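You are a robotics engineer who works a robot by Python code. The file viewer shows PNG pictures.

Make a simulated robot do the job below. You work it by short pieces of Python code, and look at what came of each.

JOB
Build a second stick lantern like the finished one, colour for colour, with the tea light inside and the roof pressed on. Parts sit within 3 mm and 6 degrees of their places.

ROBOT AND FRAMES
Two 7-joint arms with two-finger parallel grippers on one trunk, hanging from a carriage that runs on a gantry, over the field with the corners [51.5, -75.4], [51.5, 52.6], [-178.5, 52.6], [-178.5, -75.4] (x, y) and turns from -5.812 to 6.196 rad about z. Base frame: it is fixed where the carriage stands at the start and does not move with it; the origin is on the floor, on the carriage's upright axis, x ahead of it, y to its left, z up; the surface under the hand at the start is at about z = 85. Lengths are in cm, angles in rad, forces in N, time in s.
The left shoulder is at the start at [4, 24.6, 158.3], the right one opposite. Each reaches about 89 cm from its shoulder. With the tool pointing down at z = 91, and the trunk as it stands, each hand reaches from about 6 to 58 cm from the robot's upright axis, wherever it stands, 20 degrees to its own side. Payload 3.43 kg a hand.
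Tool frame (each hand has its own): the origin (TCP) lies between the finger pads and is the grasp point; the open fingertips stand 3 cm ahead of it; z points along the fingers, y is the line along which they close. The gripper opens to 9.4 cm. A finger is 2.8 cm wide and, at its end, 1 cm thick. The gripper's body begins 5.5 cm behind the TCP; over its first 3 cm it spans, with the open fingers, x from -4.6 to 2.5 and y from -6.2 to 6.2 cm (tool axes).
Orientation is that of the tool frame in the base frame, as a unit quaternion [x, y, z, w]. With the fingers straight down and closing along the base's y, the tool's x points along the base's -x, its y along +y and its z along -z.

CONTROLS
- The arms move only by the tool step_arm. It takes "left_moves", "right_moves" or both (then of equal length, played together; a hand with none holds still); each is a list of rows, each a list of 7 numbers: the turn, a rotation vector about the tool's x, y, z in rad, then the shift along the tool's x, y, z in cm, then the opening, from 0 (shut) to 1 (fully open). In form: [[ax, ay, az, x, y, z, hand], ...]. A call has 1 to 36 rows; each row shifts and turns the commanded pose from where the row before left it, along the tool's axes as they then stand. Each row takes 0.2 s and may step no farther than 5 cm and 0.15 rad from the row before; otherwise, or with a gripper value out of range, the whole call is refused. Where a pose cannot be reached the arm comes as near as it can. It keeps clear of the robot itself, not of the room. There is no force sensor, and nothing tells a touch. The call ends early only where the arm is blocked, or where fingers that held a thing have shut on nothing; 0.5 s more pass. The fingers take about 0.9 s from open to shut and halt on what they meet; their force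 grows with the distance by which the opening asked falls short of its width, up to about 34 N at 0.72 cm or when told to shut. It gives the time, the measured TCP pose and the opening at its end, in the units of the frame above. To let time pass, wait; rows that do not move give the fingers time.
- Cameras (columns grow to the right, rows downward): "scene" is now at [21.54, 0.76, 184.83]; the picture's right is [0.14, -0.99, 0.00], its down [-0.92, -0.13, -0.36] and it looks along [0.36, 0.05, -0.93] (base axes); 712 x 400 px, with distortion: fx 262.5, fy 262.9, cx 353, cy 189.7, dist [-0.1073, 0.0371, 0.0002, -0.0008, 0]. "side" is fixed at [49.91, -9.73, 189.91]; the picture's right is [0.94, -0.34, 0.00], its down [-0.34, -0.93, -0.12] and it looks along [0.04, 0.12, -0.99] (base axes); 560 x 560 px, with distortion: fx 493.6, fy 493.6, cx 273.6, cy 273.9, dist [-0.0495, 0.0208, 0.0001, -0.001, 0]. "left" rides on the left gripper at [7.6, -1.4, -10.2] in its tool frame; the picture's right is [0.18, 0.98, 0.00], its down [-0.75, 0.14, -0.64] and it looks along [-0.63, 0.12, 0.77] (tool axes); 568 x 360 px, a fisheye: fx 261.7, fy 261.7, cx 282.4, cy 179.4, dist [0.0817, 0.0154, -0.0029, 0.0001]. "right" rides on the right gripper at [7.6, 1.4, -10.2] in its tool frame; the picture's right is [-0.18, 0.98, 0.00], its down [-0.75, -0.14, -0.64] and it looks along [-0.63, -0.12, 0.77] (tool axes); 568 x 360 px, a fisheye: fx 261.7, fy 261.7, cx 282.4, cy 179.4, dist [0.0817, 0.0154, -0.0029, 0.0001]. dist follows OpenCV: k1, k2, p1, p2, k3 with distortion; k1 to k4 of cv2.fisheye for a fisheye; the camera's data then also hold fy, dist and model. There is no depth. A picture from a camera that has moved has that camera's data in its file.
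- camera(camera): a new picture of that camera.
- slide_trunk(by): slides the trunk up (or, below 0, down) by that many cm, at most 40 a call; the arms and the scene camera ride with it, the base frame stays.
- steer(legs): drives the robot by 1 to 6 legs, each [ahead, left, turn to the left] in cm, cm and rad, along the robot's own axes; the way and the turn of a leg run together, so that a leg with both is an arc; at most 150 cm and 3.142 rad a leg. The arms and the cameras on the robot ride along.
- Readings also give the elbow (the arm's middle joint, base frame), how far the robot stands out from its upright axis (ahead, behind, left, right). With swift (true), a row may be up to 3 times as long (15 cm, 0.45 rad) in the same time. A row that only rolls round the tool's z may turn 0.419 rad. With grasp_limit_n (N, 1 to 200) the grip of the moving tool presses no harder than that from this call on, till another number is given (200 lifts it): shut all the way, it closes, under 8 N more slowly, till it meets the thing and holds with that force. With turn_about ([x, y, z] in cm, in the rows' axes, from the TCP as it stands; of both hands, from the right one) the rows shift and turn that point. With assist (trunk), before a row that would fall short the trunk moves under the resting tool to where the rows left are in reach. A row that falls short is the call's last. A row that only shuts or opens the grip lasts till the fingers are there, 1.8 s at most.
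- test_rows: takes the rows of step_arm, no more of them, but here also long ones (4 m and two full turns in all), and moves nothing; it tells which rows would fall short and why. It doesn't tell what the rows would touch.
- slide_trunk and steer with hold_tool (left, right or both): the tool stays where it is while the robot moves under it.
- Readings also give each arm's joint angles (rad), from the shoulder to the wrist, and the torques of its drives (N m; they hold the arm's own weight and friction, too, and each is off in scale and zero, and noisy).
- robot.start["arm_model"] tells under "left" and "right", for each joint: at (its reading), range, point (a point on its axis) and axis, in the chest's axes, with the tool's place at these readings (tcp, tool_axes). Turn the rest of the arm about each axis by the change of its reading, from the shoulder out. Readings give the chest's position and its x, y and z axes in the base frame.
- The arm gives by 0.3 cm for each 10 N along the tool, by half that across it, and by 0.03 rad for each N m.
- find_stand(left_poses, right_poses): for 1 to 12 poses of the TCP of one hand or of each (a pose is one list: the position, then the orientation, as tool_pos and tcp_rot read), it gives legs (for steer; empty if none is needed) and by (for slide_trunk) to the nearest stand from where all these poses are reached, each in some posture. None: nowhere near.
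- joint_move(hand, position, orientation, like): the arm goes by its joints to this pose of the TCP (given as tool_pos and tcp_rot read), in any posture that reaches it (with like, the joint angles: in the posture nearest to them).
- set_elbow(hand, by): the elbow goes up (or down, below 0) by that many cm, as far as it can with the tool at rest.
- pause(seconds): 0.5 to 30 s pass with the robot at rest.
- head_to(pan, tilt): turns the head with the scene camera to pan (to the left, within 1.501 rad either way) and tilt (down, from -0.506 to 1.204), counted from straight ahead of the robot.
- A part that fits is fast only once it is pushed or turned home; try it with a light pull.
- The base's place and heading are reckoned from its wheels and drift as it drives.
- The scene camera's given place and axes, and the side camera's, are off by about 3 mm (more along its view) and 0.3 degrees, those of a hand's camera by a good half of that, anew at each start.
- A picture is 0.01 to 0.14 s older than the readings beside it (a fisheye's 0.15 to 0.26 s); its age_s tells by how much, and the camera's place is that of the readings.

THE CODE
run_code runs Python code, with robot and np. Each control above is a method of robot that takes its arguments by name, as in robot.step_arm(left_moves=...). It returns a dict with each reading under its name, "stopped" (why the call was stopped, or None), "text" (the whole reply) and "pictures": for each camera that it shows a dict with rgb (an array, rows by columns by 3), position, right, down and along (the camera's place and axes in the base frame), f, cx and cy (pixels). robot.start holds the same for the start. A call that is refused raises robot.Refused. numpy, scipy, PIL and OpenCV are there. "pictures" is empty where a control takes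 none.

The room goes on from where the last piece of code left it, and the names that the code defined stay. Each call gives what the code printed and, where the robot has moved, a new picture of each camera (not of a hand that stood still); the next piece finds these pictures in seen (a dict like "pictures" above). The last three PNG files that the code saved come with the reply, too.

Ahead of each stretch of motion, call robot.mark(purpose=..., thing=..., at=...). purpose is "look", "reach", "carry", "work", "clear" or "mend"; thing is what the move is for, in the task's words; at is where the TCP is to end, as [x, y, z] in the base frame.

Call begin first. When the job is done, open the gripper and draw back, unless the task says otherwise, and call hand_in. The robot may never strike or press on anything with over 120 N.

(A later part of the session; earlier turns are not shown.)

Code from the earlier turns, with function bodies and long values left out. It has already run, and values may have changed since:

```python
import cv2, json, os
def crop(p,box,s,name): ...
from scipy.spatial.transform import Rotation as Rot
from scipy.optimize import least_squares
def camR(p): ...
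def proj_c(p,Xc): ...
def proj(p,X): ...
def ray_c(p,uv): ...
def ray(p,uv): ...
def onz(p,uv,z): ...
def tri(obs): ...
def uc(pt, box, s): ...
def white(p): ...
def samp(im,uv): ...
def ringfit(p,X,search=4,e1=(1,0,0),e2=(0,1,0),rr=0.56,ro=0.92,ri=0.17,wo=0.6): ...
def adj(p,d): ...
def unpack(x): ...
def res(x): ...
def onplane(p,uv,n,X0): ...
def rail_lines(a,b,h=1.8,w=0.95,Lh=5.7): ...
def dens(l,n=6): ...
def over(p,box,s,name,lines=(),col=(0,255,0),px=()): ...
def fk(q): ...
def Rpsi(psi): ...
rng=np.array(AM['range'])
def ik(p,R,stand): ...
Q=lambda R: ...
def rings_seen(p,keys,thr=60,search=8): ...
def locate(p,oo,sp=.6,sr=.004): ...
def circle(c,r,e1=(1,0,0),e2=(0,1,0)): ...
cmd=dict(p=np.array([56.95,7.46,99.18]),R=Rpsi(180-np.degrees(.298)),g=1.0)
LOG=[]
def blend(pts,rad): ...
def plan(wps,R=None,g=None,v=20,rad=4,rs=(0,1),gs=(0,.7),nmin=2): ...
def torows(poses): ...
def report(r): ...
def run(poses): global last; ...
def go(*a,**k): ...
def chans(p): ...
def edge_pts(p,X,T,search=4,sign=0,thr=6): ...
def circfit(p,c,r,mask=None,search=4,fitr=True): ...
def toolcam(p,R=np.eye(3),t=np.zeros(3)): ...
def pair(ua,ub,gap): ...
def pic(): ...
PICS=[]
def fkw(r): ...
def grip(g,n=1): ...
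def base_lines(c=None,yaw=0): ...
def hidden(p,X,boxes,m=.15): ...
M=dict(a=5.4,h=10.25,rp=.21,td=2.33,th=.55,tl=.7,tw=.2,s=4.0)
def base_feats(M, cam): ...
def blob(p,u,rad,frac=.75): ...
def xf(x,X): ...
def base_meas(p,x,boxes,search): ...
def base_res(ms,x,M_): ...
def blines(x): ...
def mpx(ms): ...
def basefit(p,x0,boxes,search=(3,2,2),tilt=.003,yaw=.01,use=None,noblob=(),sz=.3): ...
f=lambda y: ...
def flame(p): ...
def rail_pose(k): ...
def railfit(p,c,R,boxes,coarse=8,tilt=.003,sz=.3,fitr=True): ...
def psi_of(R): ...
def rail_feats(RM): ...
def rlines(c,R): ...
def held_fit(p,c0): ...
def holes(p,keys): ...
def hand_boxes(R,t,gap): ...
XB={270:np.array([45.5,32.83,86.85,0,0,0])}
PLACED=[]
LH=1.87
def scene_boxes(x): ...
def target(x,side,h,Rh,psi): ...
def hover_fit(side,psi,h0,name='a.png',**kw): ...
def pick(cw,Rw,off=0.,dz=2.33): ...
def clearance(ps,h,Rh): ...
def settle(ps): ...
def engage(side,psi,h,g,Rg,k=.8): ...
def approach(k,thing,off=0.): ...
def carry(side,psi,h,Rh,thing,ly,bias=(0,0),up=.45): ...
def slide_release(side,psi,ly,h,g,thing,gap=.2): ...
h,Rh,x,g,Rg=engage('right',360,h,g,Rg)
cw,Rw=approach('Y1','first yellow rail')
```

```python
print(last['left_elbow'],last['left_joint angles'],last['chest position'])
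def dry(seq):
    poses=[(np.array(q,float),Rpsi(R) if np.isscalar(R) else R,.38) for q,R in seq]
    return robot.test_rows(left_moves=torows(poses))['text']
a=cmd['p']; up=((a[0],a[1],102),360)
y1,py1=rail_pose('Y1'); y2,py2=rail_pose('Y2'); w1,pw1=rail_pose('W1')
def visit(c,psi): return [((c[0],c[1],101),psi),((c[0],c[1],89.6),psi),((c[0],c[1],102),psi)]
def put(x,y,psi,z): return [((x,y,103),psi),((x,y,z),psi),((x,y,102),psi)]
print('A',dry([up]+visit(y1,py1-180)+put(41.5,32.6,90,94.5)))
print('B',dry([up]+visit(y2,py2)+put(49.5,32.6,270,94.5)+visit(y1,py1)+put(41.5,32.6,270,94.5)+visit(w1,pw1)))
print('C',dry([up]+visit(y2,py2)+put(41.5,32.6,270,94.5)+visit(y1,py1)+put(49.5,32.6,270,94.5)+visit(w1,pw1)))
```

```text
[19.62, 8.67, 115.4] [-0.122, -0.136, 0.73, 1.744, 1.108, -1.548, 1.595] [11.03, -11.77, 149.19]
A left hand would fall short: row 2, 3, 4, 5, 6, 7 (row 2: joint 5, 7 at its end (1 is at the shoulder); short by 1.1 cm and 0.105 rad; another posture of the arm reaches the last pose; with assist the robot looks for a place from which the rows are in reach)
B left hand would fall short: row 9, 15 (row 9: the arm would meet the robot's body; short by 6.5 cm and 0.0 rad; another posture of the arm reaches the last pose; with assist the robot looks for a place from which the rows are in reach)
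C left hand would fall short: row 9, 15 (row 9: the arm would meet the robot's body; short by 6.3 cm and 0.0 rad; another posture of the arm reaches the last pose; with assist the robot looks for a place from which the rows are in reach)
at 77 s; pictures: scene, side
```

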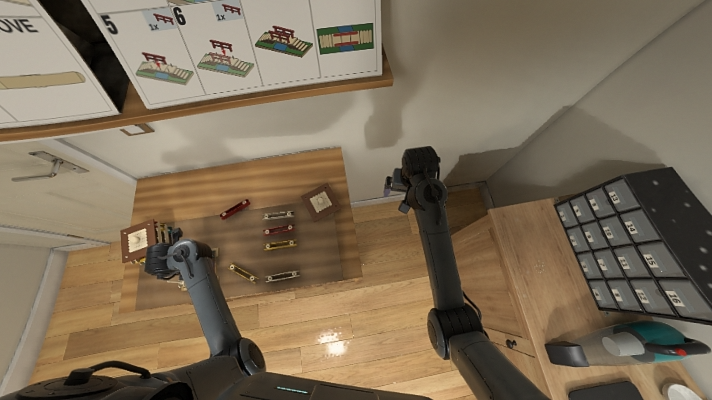

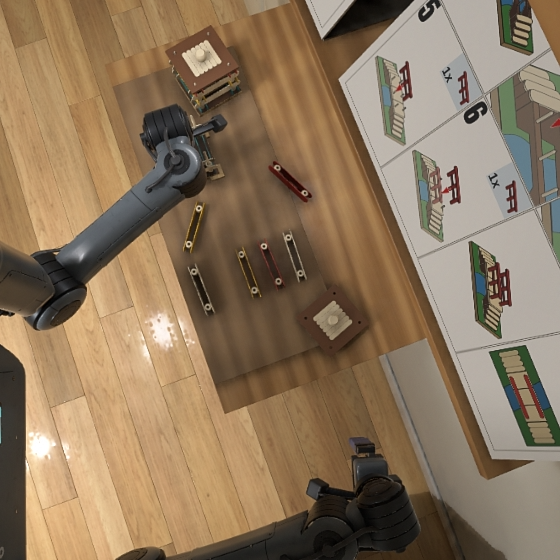

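```python
c,psi=rail_pose('Y1'); R=Rpsi(psi); a=cmd['p'].copy()
robot.mark(purpose="reach",thing="first yellow rail",at=[float(c[0]),float(c[1]),89.7])
ps=plan([(a[0],a[1],102.6),(c[0],c[1],102.6),(c[0],c[1],99.5)],R=Rpsi(275),g=.38,rad=[2,3],rs=(.36,1),gs=(.2,.8))
t=robot.test_rows(left_moves=torows(ps))['text']; assert 'every row' in t,t
r=run(ps); print(r['left_elbow'])
r=robot.set_elbow(hand='left',by=1.5); report(r); print(r['left_elbow'], r['text'][:200])
print(dry([((c[0],c[1],92),psi),((c[0],c[1],89.6),psi),((c[0],c[1],103),255)]+put(41.5,32.6,270,94.5)+visit(y2,py2)+put(49.5,32.6,270,94.5)+visit(w1,pw1)))
```

```text
t 81.0 stopped None | cmd [42.09 17.9  99.5 ] read-cmd [ 0.02  0.02 -0.18] rot err deg [-0.01  0.32 -0.13] gap 3.45 q [-0.52 -0.06  0.27  2.17  0.79 -1.69  0.91] chest z 149.23
[8.3, 13.25, 118.53]
t 81.7 stopped None | cmd [42.09 17.9  99.5 ] read-cmd [ 0.02  0.06 -0.16] rot err deg [0.08 0.08 0.11] gap 3.45 q [-0.52 -0.09  0.3   2.17  0.7  -1.68  0.96] chest z 149.2
[7.57, 12.76, 118.34] time: 81.7
left_tool_pos: [42.11, 17.96, 99.34]
left_tcp_rot: [0.738, -0.675, -0.001, 0.0]
left_finger_gap: 3.45
left_joint angles: [-0.522, -0.089, 0.298, 2.175, 0.7, -1.681, 0.958]
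left_joint torque
left hand would fall short: row 1, 2, 14 (row 1: the arm would meet the robot's body; short by 2.2 cm and 0.192 rad; another posture of the arm reaches the last pose; with assist the robot looks for a place from which the rows are in reach)
at 82 s; pictures: scene, left, side
```

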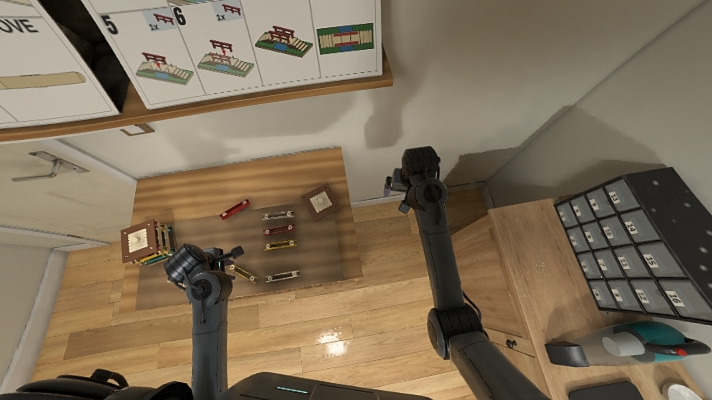

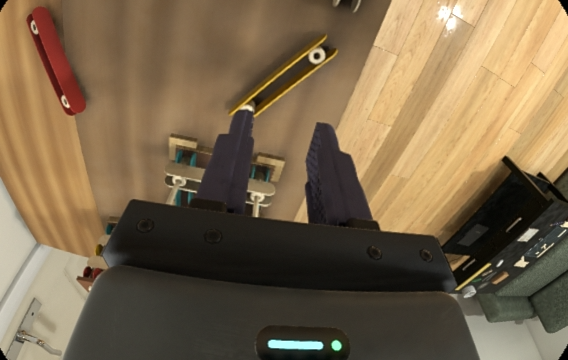

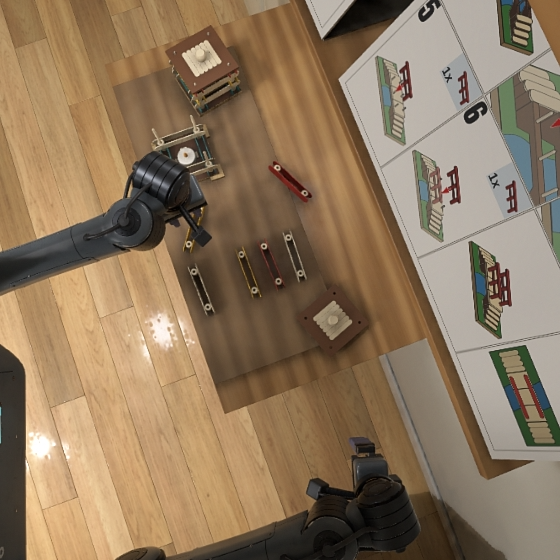

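```python
dpos=np.mean([np.array(r['left_tool_pos'])-c_['p'] for c_,r in LOG],0)
drot=np.mean([Rot.from_matrix(Rot.from_quat(r['left_tcp_rot']).as_matrix()@c_['R'].T).as_rotvec() for c_,r in LOG],0); print(dpos,np.degrees(drot))
q_now=np.array(r['left_joint angles']); Rz=Rot.from_euler('z',-0.2977).as_matrix(); org=np.array([11.0,-11.86,149.25])
def fkb(q):
    a,b,P=fk(q); return Rz@a+org,Rz@b,[Rz@x_+org for x_ in P]
def ikq2(p,R,q2,q0):
    f=lambda q:np.r_[fkb(q)[0]-p,30*Rot.from_matrix(R.T@fkb(q)[1]).as_rotvec(),10*(q[1]-q2)]
    s=least_squares(f,q0,bounds=(rng[:,0],rng[:,1])); return s.x,np.linalg.norm(s.fun)
def ikq5(p,R,q5,q0):
    f=lambda q:np.r_[fkb(q)[0]-p,30*Rot.from_matrix(R.T@fkb(q)[1]).as_rotvec(),10*(q[4]-q5)]
    s=least_squares(f,q0,bounds=(rng[:,0],rng[:,1])); return s.x,np.linalg.norm(s.fun)
for z in (99.5,94,89.6):
    print('z',z)
    for q2 in (-.1,0,.1,.2,.35,.5):
        for q5 in (1.,-1.):
            q0=q_now.copy(); q0[4]=q5; q0[1]=q2
            q,e=ikq2(np.array([c[0],c[1],z])+dpos,R,q2,q0)
            if e<.05: print('  ',q,fkb(q)[2][3])
```

```text
[ 0.08  0.03 -0.08] [ 0.05  0.12 -0.04]
z 99.5
   [-0.52 -0.1   0.31  2.17  0.69 -1.68  0.26] [  7.8   12.32 118.4 ]
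   [-0.52 -0.1   0.31  2.17  0.69 -1.68  0.26] [  7.8   12.32 118.4 ]
   [-0.52 -0.    0.21  2.16  0.95 -1.7   0.14] [  8.65  15.3  118.34]
   [-0.52 -0.    0.21  2.16  0.95 -1.7   0.14] [  8.65  15.3  118.34]
   [-0.52  0.1   0.13  2.14  1.17 -1.73  0.04] [  9.84  18.2  118.43]
   [-0.52  0.1   0.13  2.14  1.17 -1.73  0.04] [  9.84  18.2  118.43]
   [-0.51  0.2   0.05  2.12  1.36 -1.77 -0.03] [ 11.27  21.   118.73]
   [-0.51  0.2   0.05  2.12  1.36 -1.77 -0.03] [ 11.27  21.   118.73]
z 94
   [-0.52  0.5   0.25  1.93 -1.4  -1.01  2.66] [ 15.53  30.19 122.28]
z 89.6
   [-0.45 -0.1   0.61  1.84 -0.86 -1.34  1.52] [  9.77  12.59 117.58]
   [-0.45 -0.1   0.61  1.84 -0.86 -1.34  1.52] [  9.77  12.59 117.58]
   [-0.46 -0.    0.56  1.82 -1.02 -1.29  1.76] [ 10.35  15.82 117.74]
   [-0.46  0.    0.56  1.82 -1.02 -1.29  1.76] [ 10.35  15.82 117.74]
   [-0.48  0.1   0.49  1.81 -1.11 -1.23  1.95] [ 10.94  18.97 118.22]
   [-0.48  0.1   0.49  1.81 -1.11 -1.23  1.95] [ 10.94  18.97 118.22]
   [-0.5   0.2   0.41  1.81 -1.14 -1.17  2.09] [ 11.66  22.01 118.96]
   [-0.5   0.2   0.41  1.81 -1.14 -1.17  2.09] [ 11.66  22.01 118.96]
   [-0.52  0.35  0.29  1.8  -1.14 -1.08  2.27] [ 13.12  26.27 120.45]
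   [-0.53  0.5   0.16  1.81 -1.11 -0.99  2.42] [ 15.12  30.09 122.3 ]
at 82 s; pictures: none, as the robot has not moved
```

```python
r=robot.steer(legs=[[-8,0,0]],hold_tool='left'); report(r); print(r['left_elbow'],r['robot x, y, heading'],r['right_tool_pos'])
p=pic(); print(p['given'][0]-p['position'])
print(dry([((c[0],c[1],92),psi),((c[0],c[1],89.6),psi),((c[0],c[1],103),255)]+put(41.5,32.6,270,94.5)+visit(y2,py2)+put(49.5,32.6,270,94.5)+visit(w1,pw1)+put(45.4,36.5,360,96)+visit(*rail_pose('W4'))+put(45.4,28.5,360,96)))
cw,Rw,e=railfit(p,c,R,hand_boxes(cmd['R'],cmd['p'],3.55))
```

```text
t 84.1 stopped None | cmd [42.09 17.9  99.5 ] read-cmd [ 0.19 -0.07 -0.04] rot err deg [0.08 0.08 0.11] gap 3.45 q [-0.33  0.05  0.2   2.02  0.68 -1.75  1.11] chest z 149.25
[7.33, 17.66, 116.25] [3.36, -9.44, -0.3] [48.33, -34.79, 103.39]
[0.34 0.03 0.24]
every row is in reach
ring scores [113, 61] rail [42.16 17.86 87.57] d [-0.01 -0.08 -0.05] [0.   0.   0.32] r [0.28 0.64] n [49, 2] med 0.1
at 84 s; pictures: scene, right, side
```

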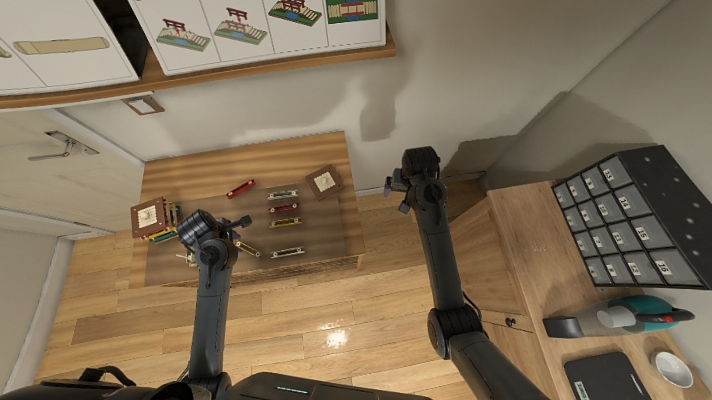

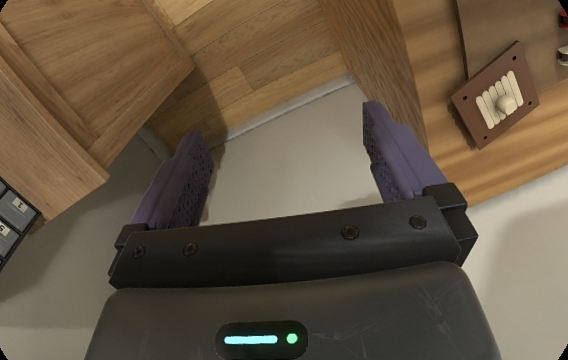

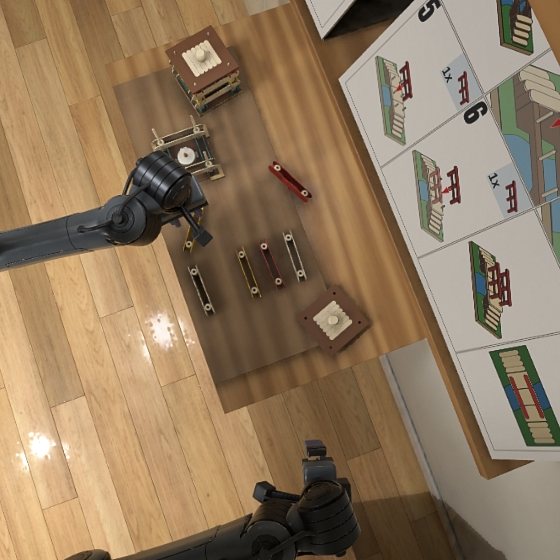

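```python
run(settle(plan([(c[0],c[1],92.1)],R=R,rs=(0,.9))))
p=pic(); cw,Rw,e=railfit(p,c,R,hand_boxes(cmd['R'],cmd['p'],3.55)); over(p,(200,10,380,225),3,'b.png',rlines(cw,Rw),px=e)
assert len(e)>85
h,Rh=pick(cw,Rw,dz=2.38)
carry('near',270,h,Rh,'first yellow rail',2,up=.55)
p,h,Rh,x,g,Rg=hover_fit('near',270,h,search=(4,3,2,2))
```

```text
t 86.8 stopped None | cmd [42.09 17.9  92.1 ] read-cmd [ 0.35 -0.01 -0.03] rot err deg [-0.01  0.26  0.23] gap 3.45 q [-0.28 -0.13  0.38  1.82  0.38 -1.52  0.5 ] chest z 149.25
ring scores [110, 116] rail [42.13 17.96 87.5 ] d [-0.08 -0.    0.01] [0.   0.01 0.4 ] r [0.29 0.63] n [49, 49] med 0.1
t 89.3 stopped None | cmd [42.17 17.93 89.88] read-cmd [ 0.36 -0.08 -0.05] rot err deg [-0.06  0.36  0.02] gap 1.65 q [-0.25 -0.15  0.41  1.75  0.35 -1.46  0.47] chest z 149.25
ring scores [103, 54] rail [42.1  17.91 87.48] d [ 0.06 -0.01  0.12] [-0.    0.03  0.1 ] r [0.29 0.64] n [49, 27] med 0.1
held [0.06 0.04 2.4 ] [-0.    0.03  0.1 ]
least distance to posts on the way 2.05
t 91.6 stopped None | cmd [ 41.47  32.79 102.1 ] read-cmd [ 0.38 -0.07  0.11] rot err deg [0.   0.16 0.01] gap 1.65 q [-0.21  0.03  0.68  1.95  0.6  -1.85  0.62] chest z 149.25
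ring scores [94, 62] rail [41.44 32.74 99.68] d [-0.01 -0.02  0.02] [-0.    0.02 -0.05] r [0.3  0.67] n [49, 27] med 0.12
held [0.05 0.03 2.42] [-0.    0.02 -0.05]
base [45.24 32.9  86.16] [-0.    0.02 -0.03] n 76 [0, 1] med 0.32
target [ 41.26  32.95 100.86] minus cmd [-0.21  0.16 -1.24] psi 269.92 now 269.99
at 92 s; pictures: scene, left, side, b.png, a.png
```

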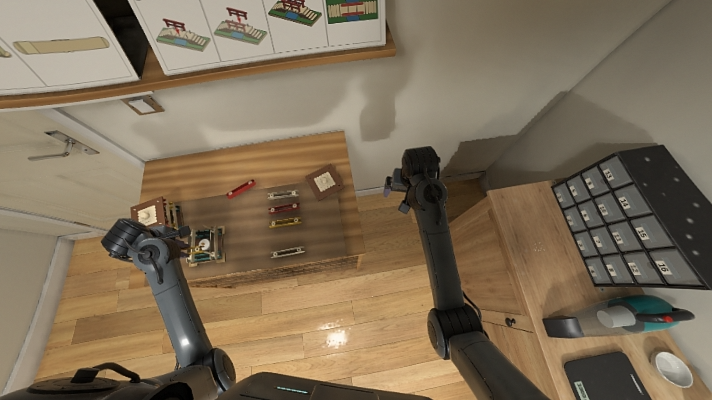

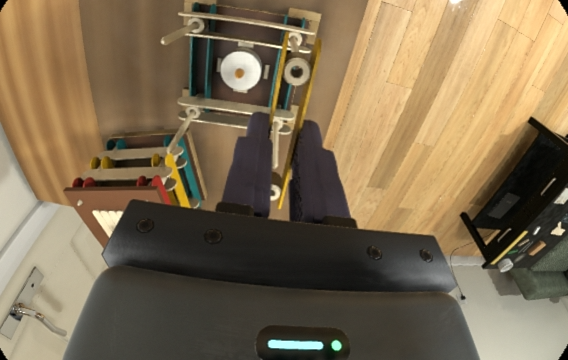

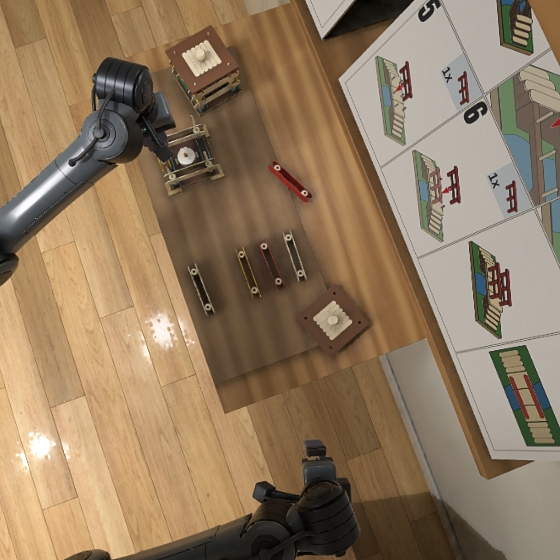

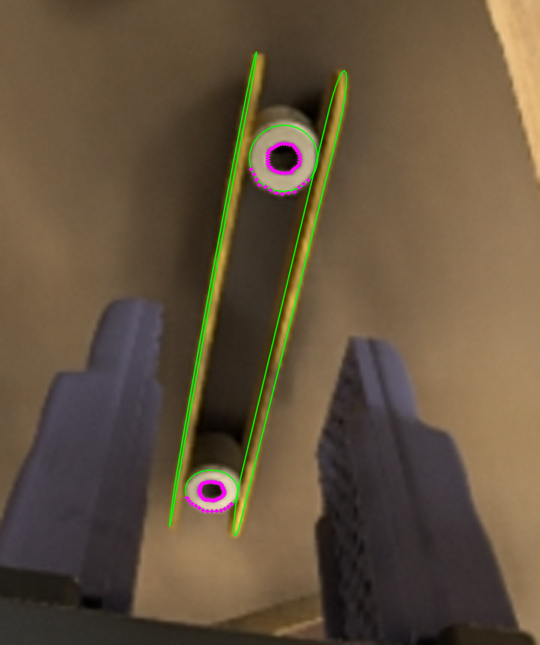

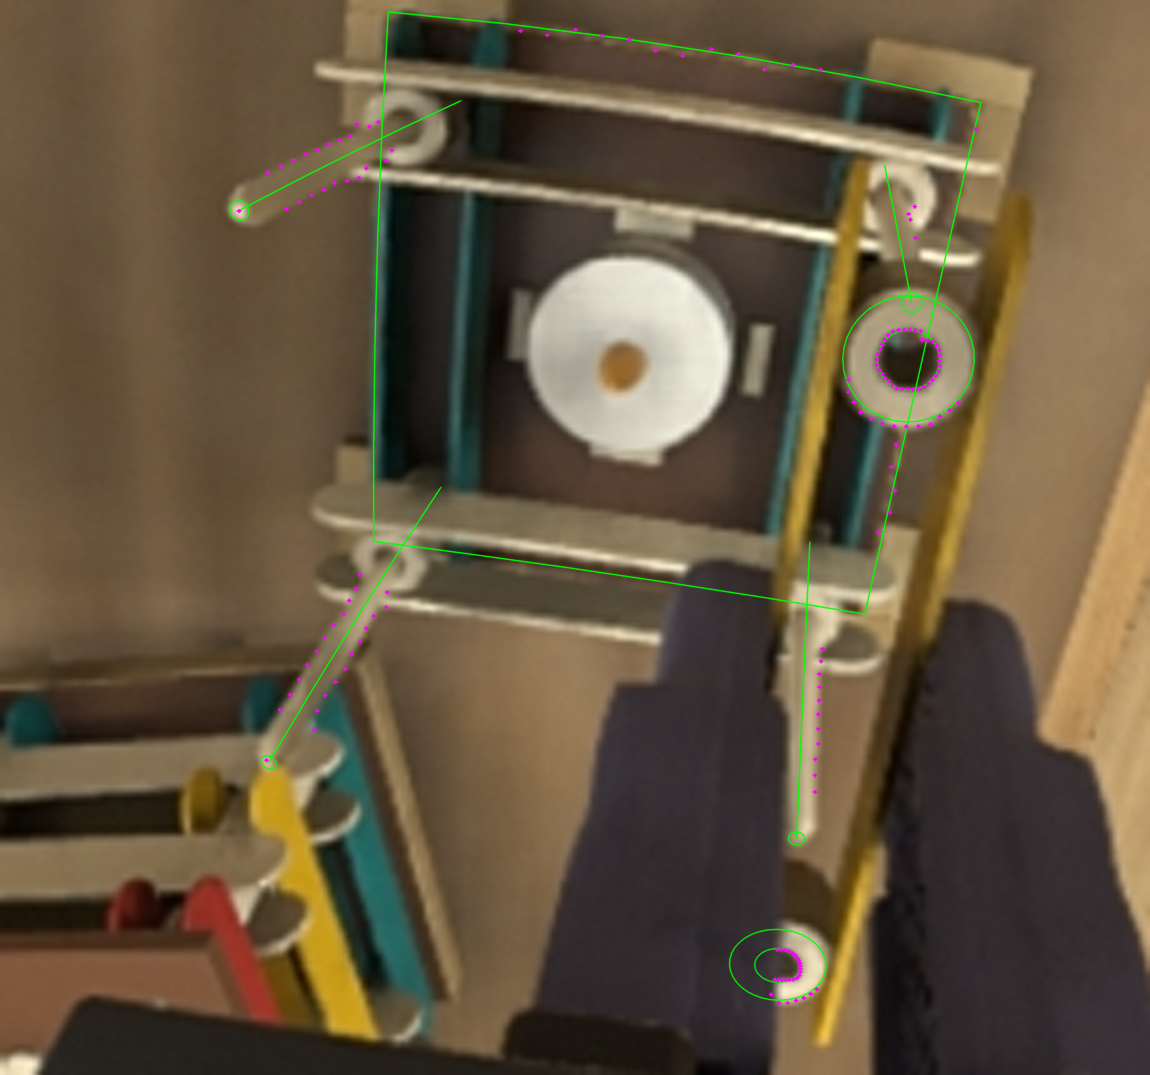

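```python
run(settle(plan([(g[0]+.03,g[1]-.03,101.55)],R=Rg,v=3,nmin=2)))
XB[270]=np.array([45.27,32.87,86.55,0,-.003,-.001])
p,h,Rh,x,g,Rg=hover_fit('near',270,h,search=(3,2,2),sz=.15)
```

```text
t 92.3 stopped None | cmd [ 41.29  32.92 101.55] read-cmd [ 0.43 -0.02  0.1 ] rot err deg [0.   0.16 0.08] gap 1.65 q [-0.21  0.02  0.69  1.93  0.6  -1.83  0.61] chest z 149.25
ring scores [106, 67] rail [41.26 32.87 99.13] d [-0.    0.01  0.  ] [ 0.    0.01 -0.05] r [0.3  0.67] n [49, 26] med 0.1
held [0.05 0.03 2.42] [ 0.    0.01 -0.05]
base [45.26 32.86 86.57] [-0.   -0.01 -0.19] n 71 [0, 1] med 0.21
target [ 41.29  32.92 101.27] minus cmd [-0.   -0.   -0.28] psi 269.76 now 269.92
at 92 s; pictures: scene, left, side, a.png
```

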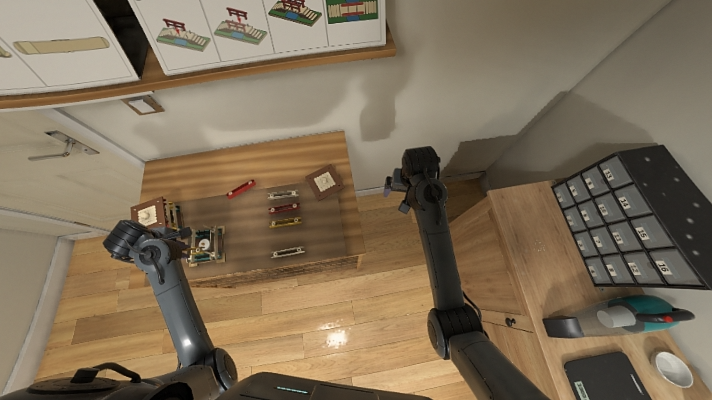

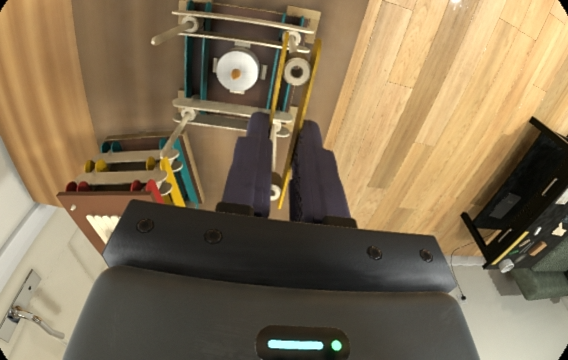

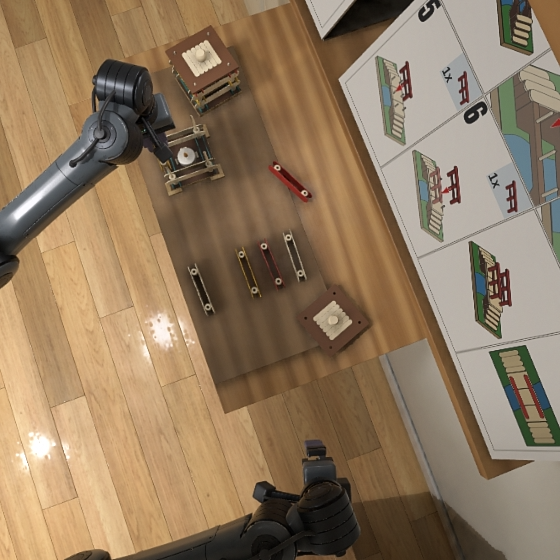

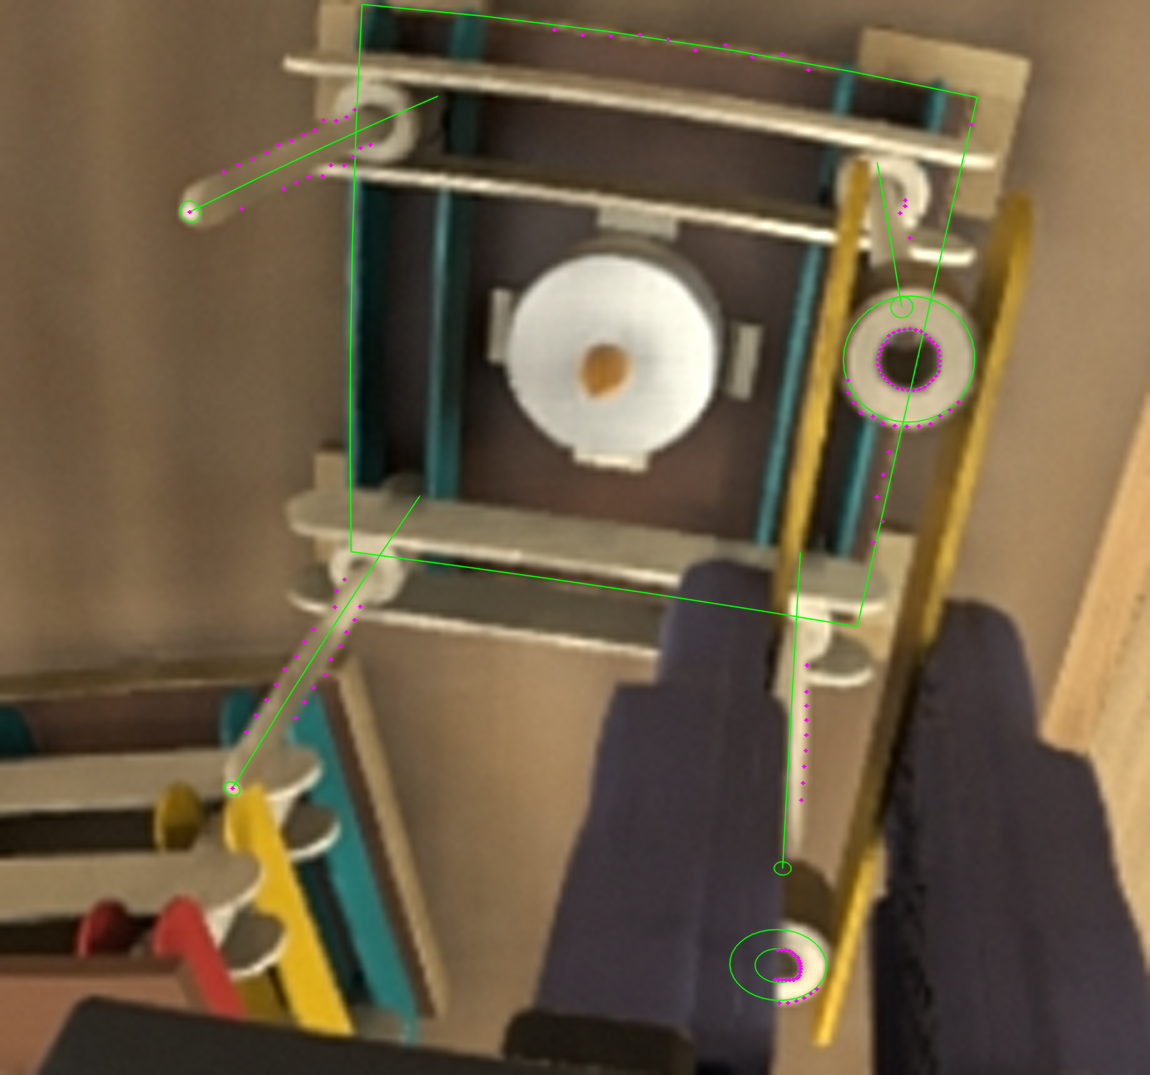

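```python
ZPL=86.68
def slide_release(side,psi,ly,h,g,thing,gap=.2):
    xy=(g[:2]+cmd['p'][:2])/2; z=ZPL+ly*LH+h[2]+1.75+gap
    run(plan([(*xy,z)],v=7,nmin=3))
    robot.mark(purpose="clear",thing=thing,at=[float(xy[0]),float(xy[1]),102.])
    r=run(grip(.29)); assert r['left_finger_gap']>2.3
    p=pic(); PLACED.append((side,ly)); crop(p,(90,0,490,240),3,'b.png')
    h2,Rh2,e=held_fit(p,h+[0,0,gap]); print('slid after release',round(h2[2]-h[2],2),'ring top z',round(cmd['p'][2]-h2[2],2))
    assert -.15<h2[2]-h[2]<.7
def carry(side,psi,h,Rh,thing,ly,bias=(0,0),up=.45):
    g,Rg=target(XB[psi],side,h,Rh,psi); g[:2]+=bias; a=cmd['p'].copy()
    robot.mark(purpose="carry",thing=thing,at=[float(g[0]),float(g[1]),float(g[2]-M['h']+ly*LH)])
    d=np.linalg.norm(g[:2]-a[:2]); zt=g[2]+2.1
    if a[1]<12: wp=[(a[0],a[1],96),(*(a[:2]+(g[:2]-a[:2])*(17-a[1])/(g[1]-a[1])),zt),(g[0],g[1],zt),(g[0],g[1],g[2]+up+.15)]; rad=[3.5,5,1.3]
    else: wp=[(a[0],a[1],zt),(g[0],g[1],zt),(g[0],g[1],g[2]+up+.15)]; rad=[4,1.3]
    ps=plan(wp,R=Rg,rad=rad,rs=(.09,.92)); clearance(ps,h,Rh)
    ps=settle(ps+[(ps[-1][0]-[0,0,.15],Rg,ps[-1][2])])
    t=robot.test_rows(left_moves=torows(ps))['text']; assert 'every row' in t,t
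    run(ps)
h,Rh,x,g,Rg=engage('near',270,h,g,Rg)
slide_release('near',270,2,h,g,'first yellow rail')
cw,Rw=approach('Y2','second yellow rail')
```

```text
t 93.5 stopped None | cmd [ 41.29  32.92 100.47] read-cmd [ 0.42 -0.12 -0.04] rot err deg [0.   0.16 0.24] gap 1.65 q [-0.2   0.    0.69  1.91  0.6  -1.79  0.59] chest z 149.25
ring scores [114, 68] rail [41.26 32.87 98.04] d [-0.01  0.01  0.01] [0.   0.01 0.02] r [0.29 0.67] n [49, 27] med 0.11
held [0.04 0.04 2.43] [0.   0.01 0.02]
base [45.35 32.94 86.55] [-0.02 -0.    0.01] n 68 [0, 1] med 0.32
target [ 41.38  32.99 101.26] minus cmd [0.09 0.07 0.79] psi 270.03 now 269.76
shift in hand [-0.01  0.01  0.01]
t 95.2 stopped None | cmd [41.34 32.95 94.8 ] read-cmd [ 0.23 -0.1  -0.03] rot err deg [-0.08  0.08  0.24] gap 1.65 q [-0.12 -0.08  0.78  1.75  0.59 -1.62  0.5 ] chest z 149.25
t 96.0 stopped None | cmd [41.34 32.95 94.8 ] read-cmd [ 0.34 -0.13 -0.14] rot err deg [0.   0.49 0.08] gap 2.73 q [-0.12 -0.07  0.76  1.75  0.59 -1.63  0.51] chest z 149.24
ring scores [72, 73] rail [41.27 32.94 92.49] d [-0.03  0.03 -0.32] [0.01 0.04 0.2 ] r [0.34 0.68] n [36, 25] med 0.19
held [0.01 0.07 2.31] [0.01 0.04 0.2 ]
slid after release -0.12 ring top z 92.49
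t 99.2 stopped None | cmd [49.47  4.71 92.1 ] read-cmd [ 0.29 -0.02 -0.18] rot err deg [-0.08  0.24  0.18] gap 3.64 q [-0.05 -0.02 -0.03  1.59  0.62 -1.54  1.28] chest z 149.25
ring scores [104, 112] rail [49.33  4.69 87.61] d [ 0.02  0.15 -0.09] [0.   0.01 0.11] r [0.29 0.63] n [49, 49] med 0.1
at 99 s; pictures: scene, left, side, b.png, a.png
```

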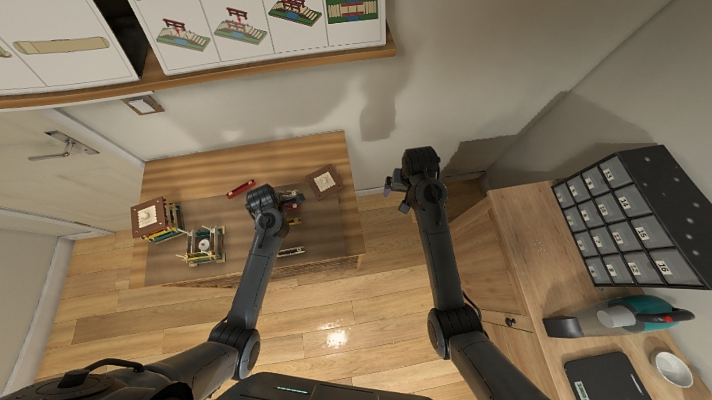

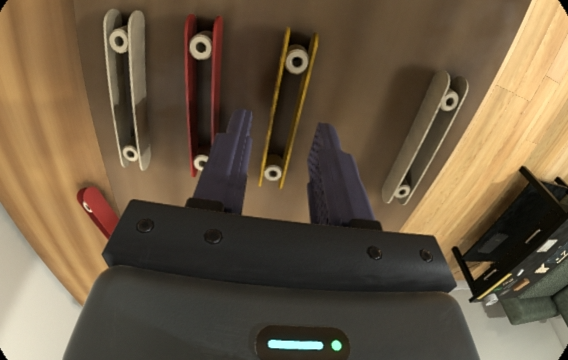

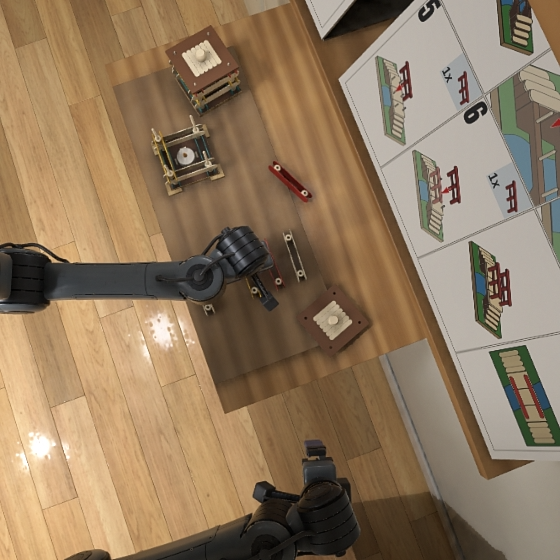

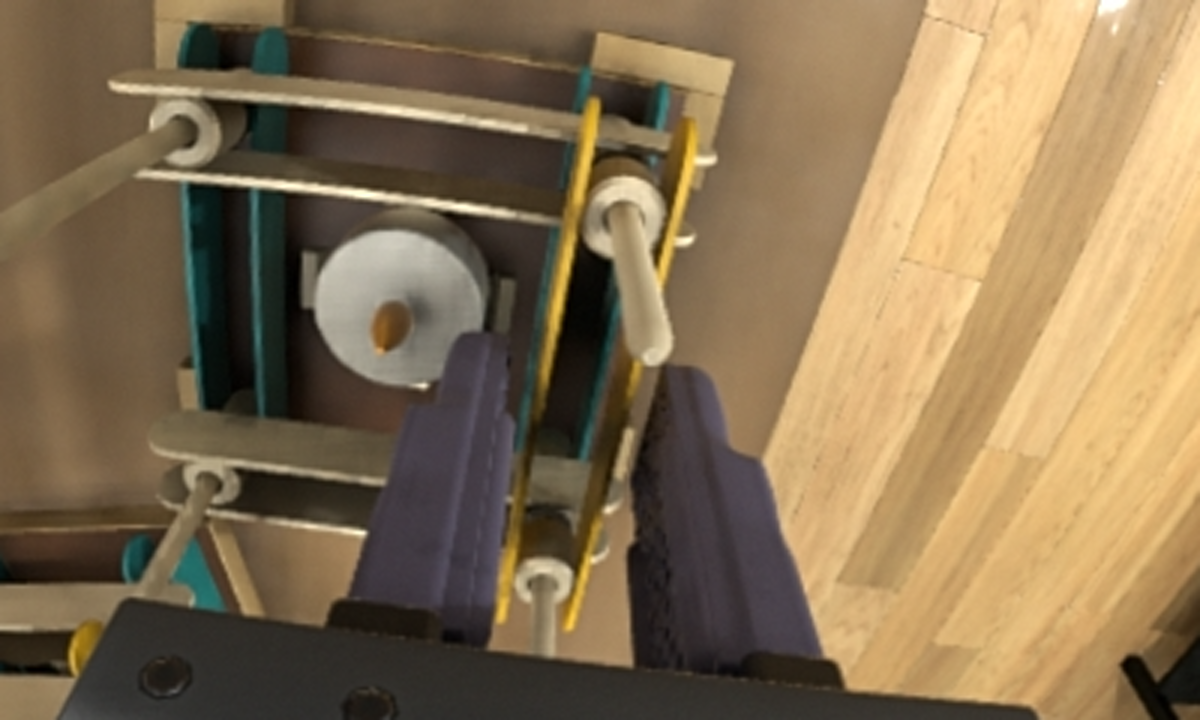

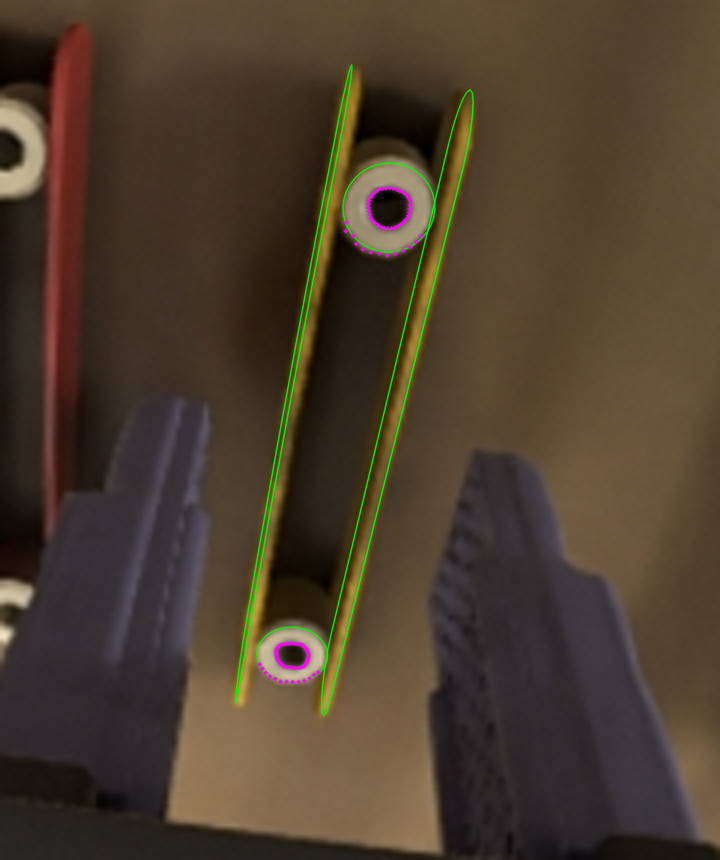

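```python
ZPL=86.82; LH=1.9; XB[270]=np.array([45.33,32.9,86.65,0,-.002,-.001])
h,Rh=pick(cw,Rw,dz=2.2)
carry('far',270,h,Rh,'second yellow rail',2,up=.5)
p,h,Rh,x,g,Rg=hover_fit('far',270,h,search=(4,3,2,2))
```

```text
t 101.9 stopped None | cmd [49.38  4.69 89.81] read-cmd [ 0.21 -0.04 -0.09] rot err deg [-0.08  0.24  0.19] gap 1.63 q [-0.04 -0.07  0.02  1.51  0.59 -1.46  1.26] chest z 149.25
ring scores [92, 61] rail [49.33  4.81 87.67] d [-0.12 -0.    0.04] [-0.01  0.03  0.44] r [0.3  0.64] n [49, 26] med 0.15
held [-0.12  0.05  2.14] [-0.01  0.03  0.44]
least distance to posts on the way 2.04
t 104.9 stopped None | cmd [ 49.36  32.78 101.57] read-cmd [ 0.22 -0.12  0.09] rot err deg [0.16 0.16 0.1 ] gap 1.63 q [-0.04  0.14  0.6   1.73  0.58 -1.82  0.71] chest z 149.25
ring scores [107, 72] rail [49.32 32.91 99.41] d [-0.02 -0.02  0.02] [0.01 0.04 0.07] r [0.3  0.66] n [49, 25] med 0.2
held [-0.14  0.03  2.16] [0.01 0.04 0.07]
base [45.33 33.   86.67] [ 0.6  -0.02 -0.29] n 51 [2, 3] med 0.31
target [ 49.36  32.74 101.11] minus cmd [ 0.   -0.04 -0.46] psi 269.78 now 270.38
at 105 s; pictures: scene, left, side, a.png
```

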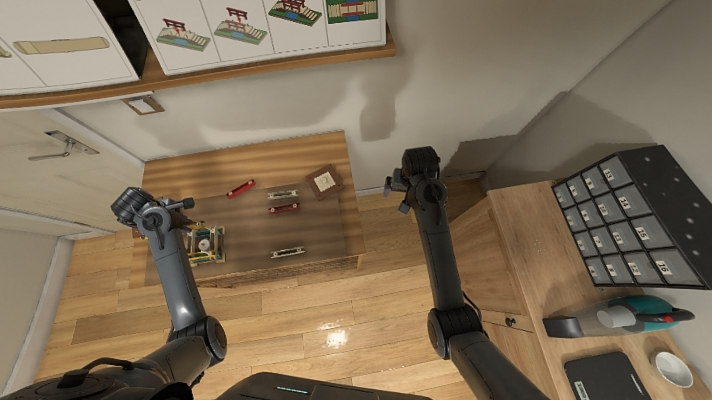

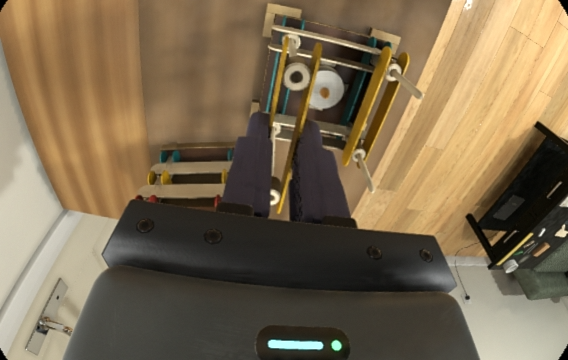

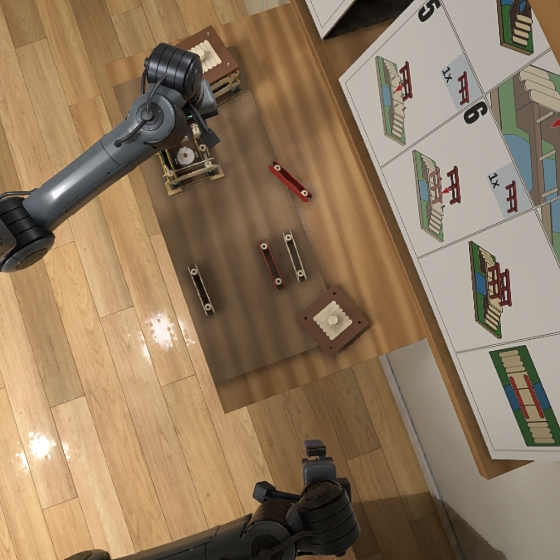

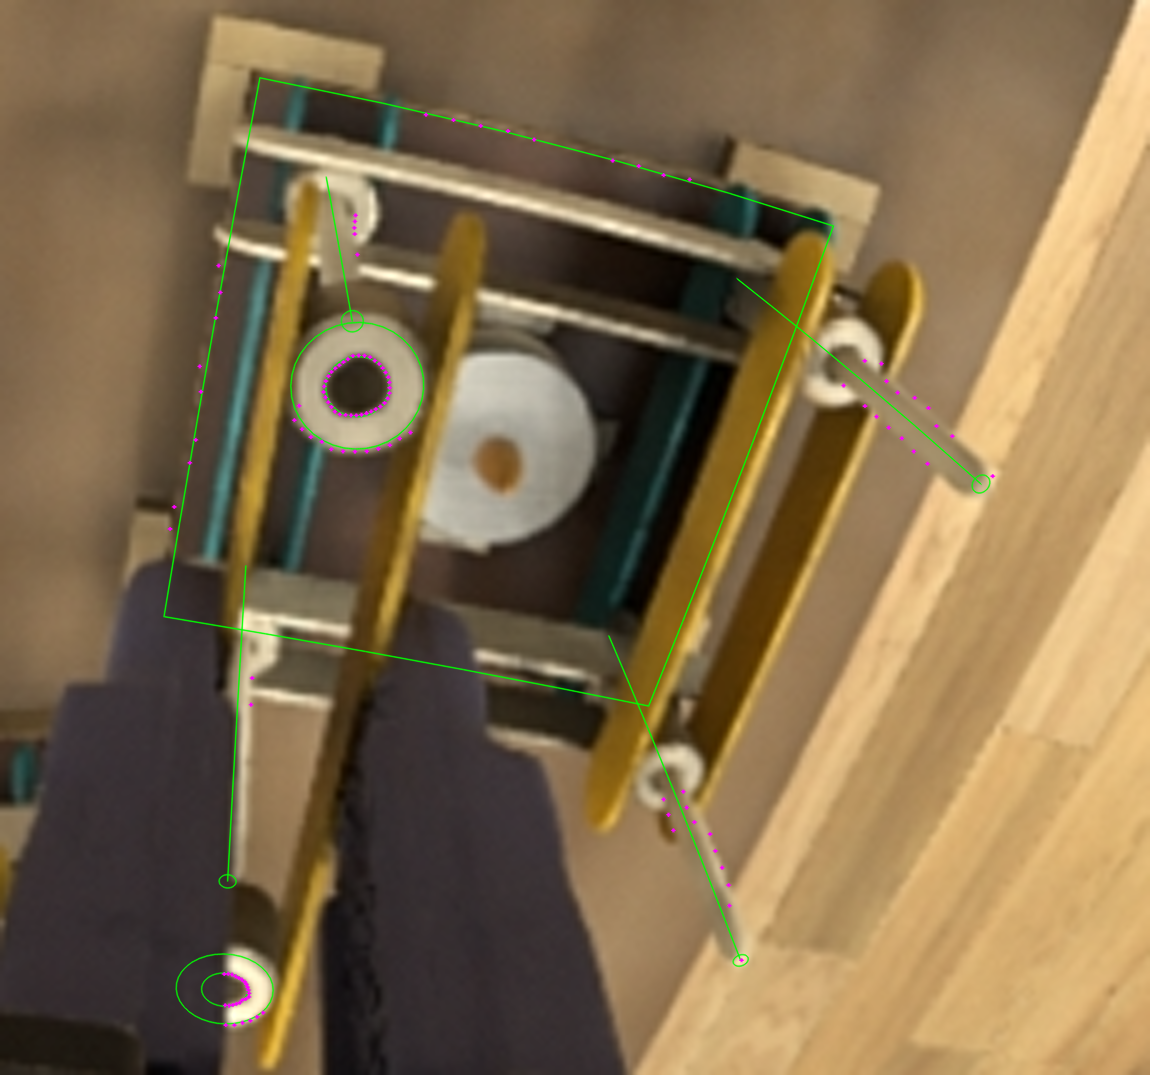

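```python
h,Rh,x,g,Rg=engage('far',270,h,g,Rpsi(270.0),k=.2); os.replace('a.png','c.png')
slide_release('far',270,2,h,(g+cmd['p'])/2,'second yellow rail')
OFF=np.array([-.2,.25,-.1])
cw,Rw=approach('W1','third plain rail')
```

```text
t 106.1 stopped None | cmd [ 49.36  32.77 100.31] read-cmd [ 0.29 -0.11 -0.13] rot err deg [0.24 0.08 0.16] gap 1.63 q [-0.03  0.12  0.62  1.7   0.57 -1.78  0.69] chest z 149.25
ring scores [113, 71] rail [49.33 32.9  98.15] d [ 0.01 -0.   -0.  ] [0.01 0.04 0.11] r [0.3  0.67] n [49, 25] med 0.1
held [-0.13  0.03  2.16] [0.01 0.04 0.11]
base [45.31 32.89 86.74] [ 0.17 -0.01 -0.17] n 56 [2, 3] med 0.34
target [ 49.34  32.72 101.17] minus cmd [-0.02 -0.05  0.86] psi 269.95 now 270.0
shift in hand [ 0.01 -0.   -0.  ]
t 107.8 stopped None | cmd [49.35 32.76 94.73] read-cmd [ 0.23 -0.21 -0.08] rot err deg [0.24 0.08 0.16] gap 1.63 q [ 0.03  0.05  0.69  1.55  0.55 -1.61  0.63] chest z 149.25
t 108.7 stopped None | cmd [49.35 32.76 94.73] read-cmd [ 0.23 -0.23 -0.08] rot err deg [0.24 0.08 0.16] gap 2.73 q [ 0.03  0.05  0.69  1.55  0.55 -1.61  0.63] chest z 149.25
ring scores [75, 74] rail [49.31 32.96 92.43] d [-0.07  0.01 -0.06] [0.01 0.02 0.23] r [0.35 0.66] n [36, 21] med 0.13
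held [-0.2   0.04  2.29] [0.01 0.02 0.23]
slid after release 0.14 ring top z 92.43
t 111.8 stopped None | cmd [39.02  4.74 92.1 ] read-cmd [ 0.28 -0.12 -0.11] rot err deg [0.16 0.17 0.11] gap 3.68 q [-0.34  0.01 -0.15  1.85  0.67 -1.5   1.39] chest z 149.25
ring scores [88, 90] rail [38.87  4.99 87.47] d [-0.25  0.14  0.05] [0.01 0.03 0.41] r [0.29 0.65] n [49, 49] med 0.19
at 112 s; pictures: scene, left, side, c.png, b.png, a.png
```

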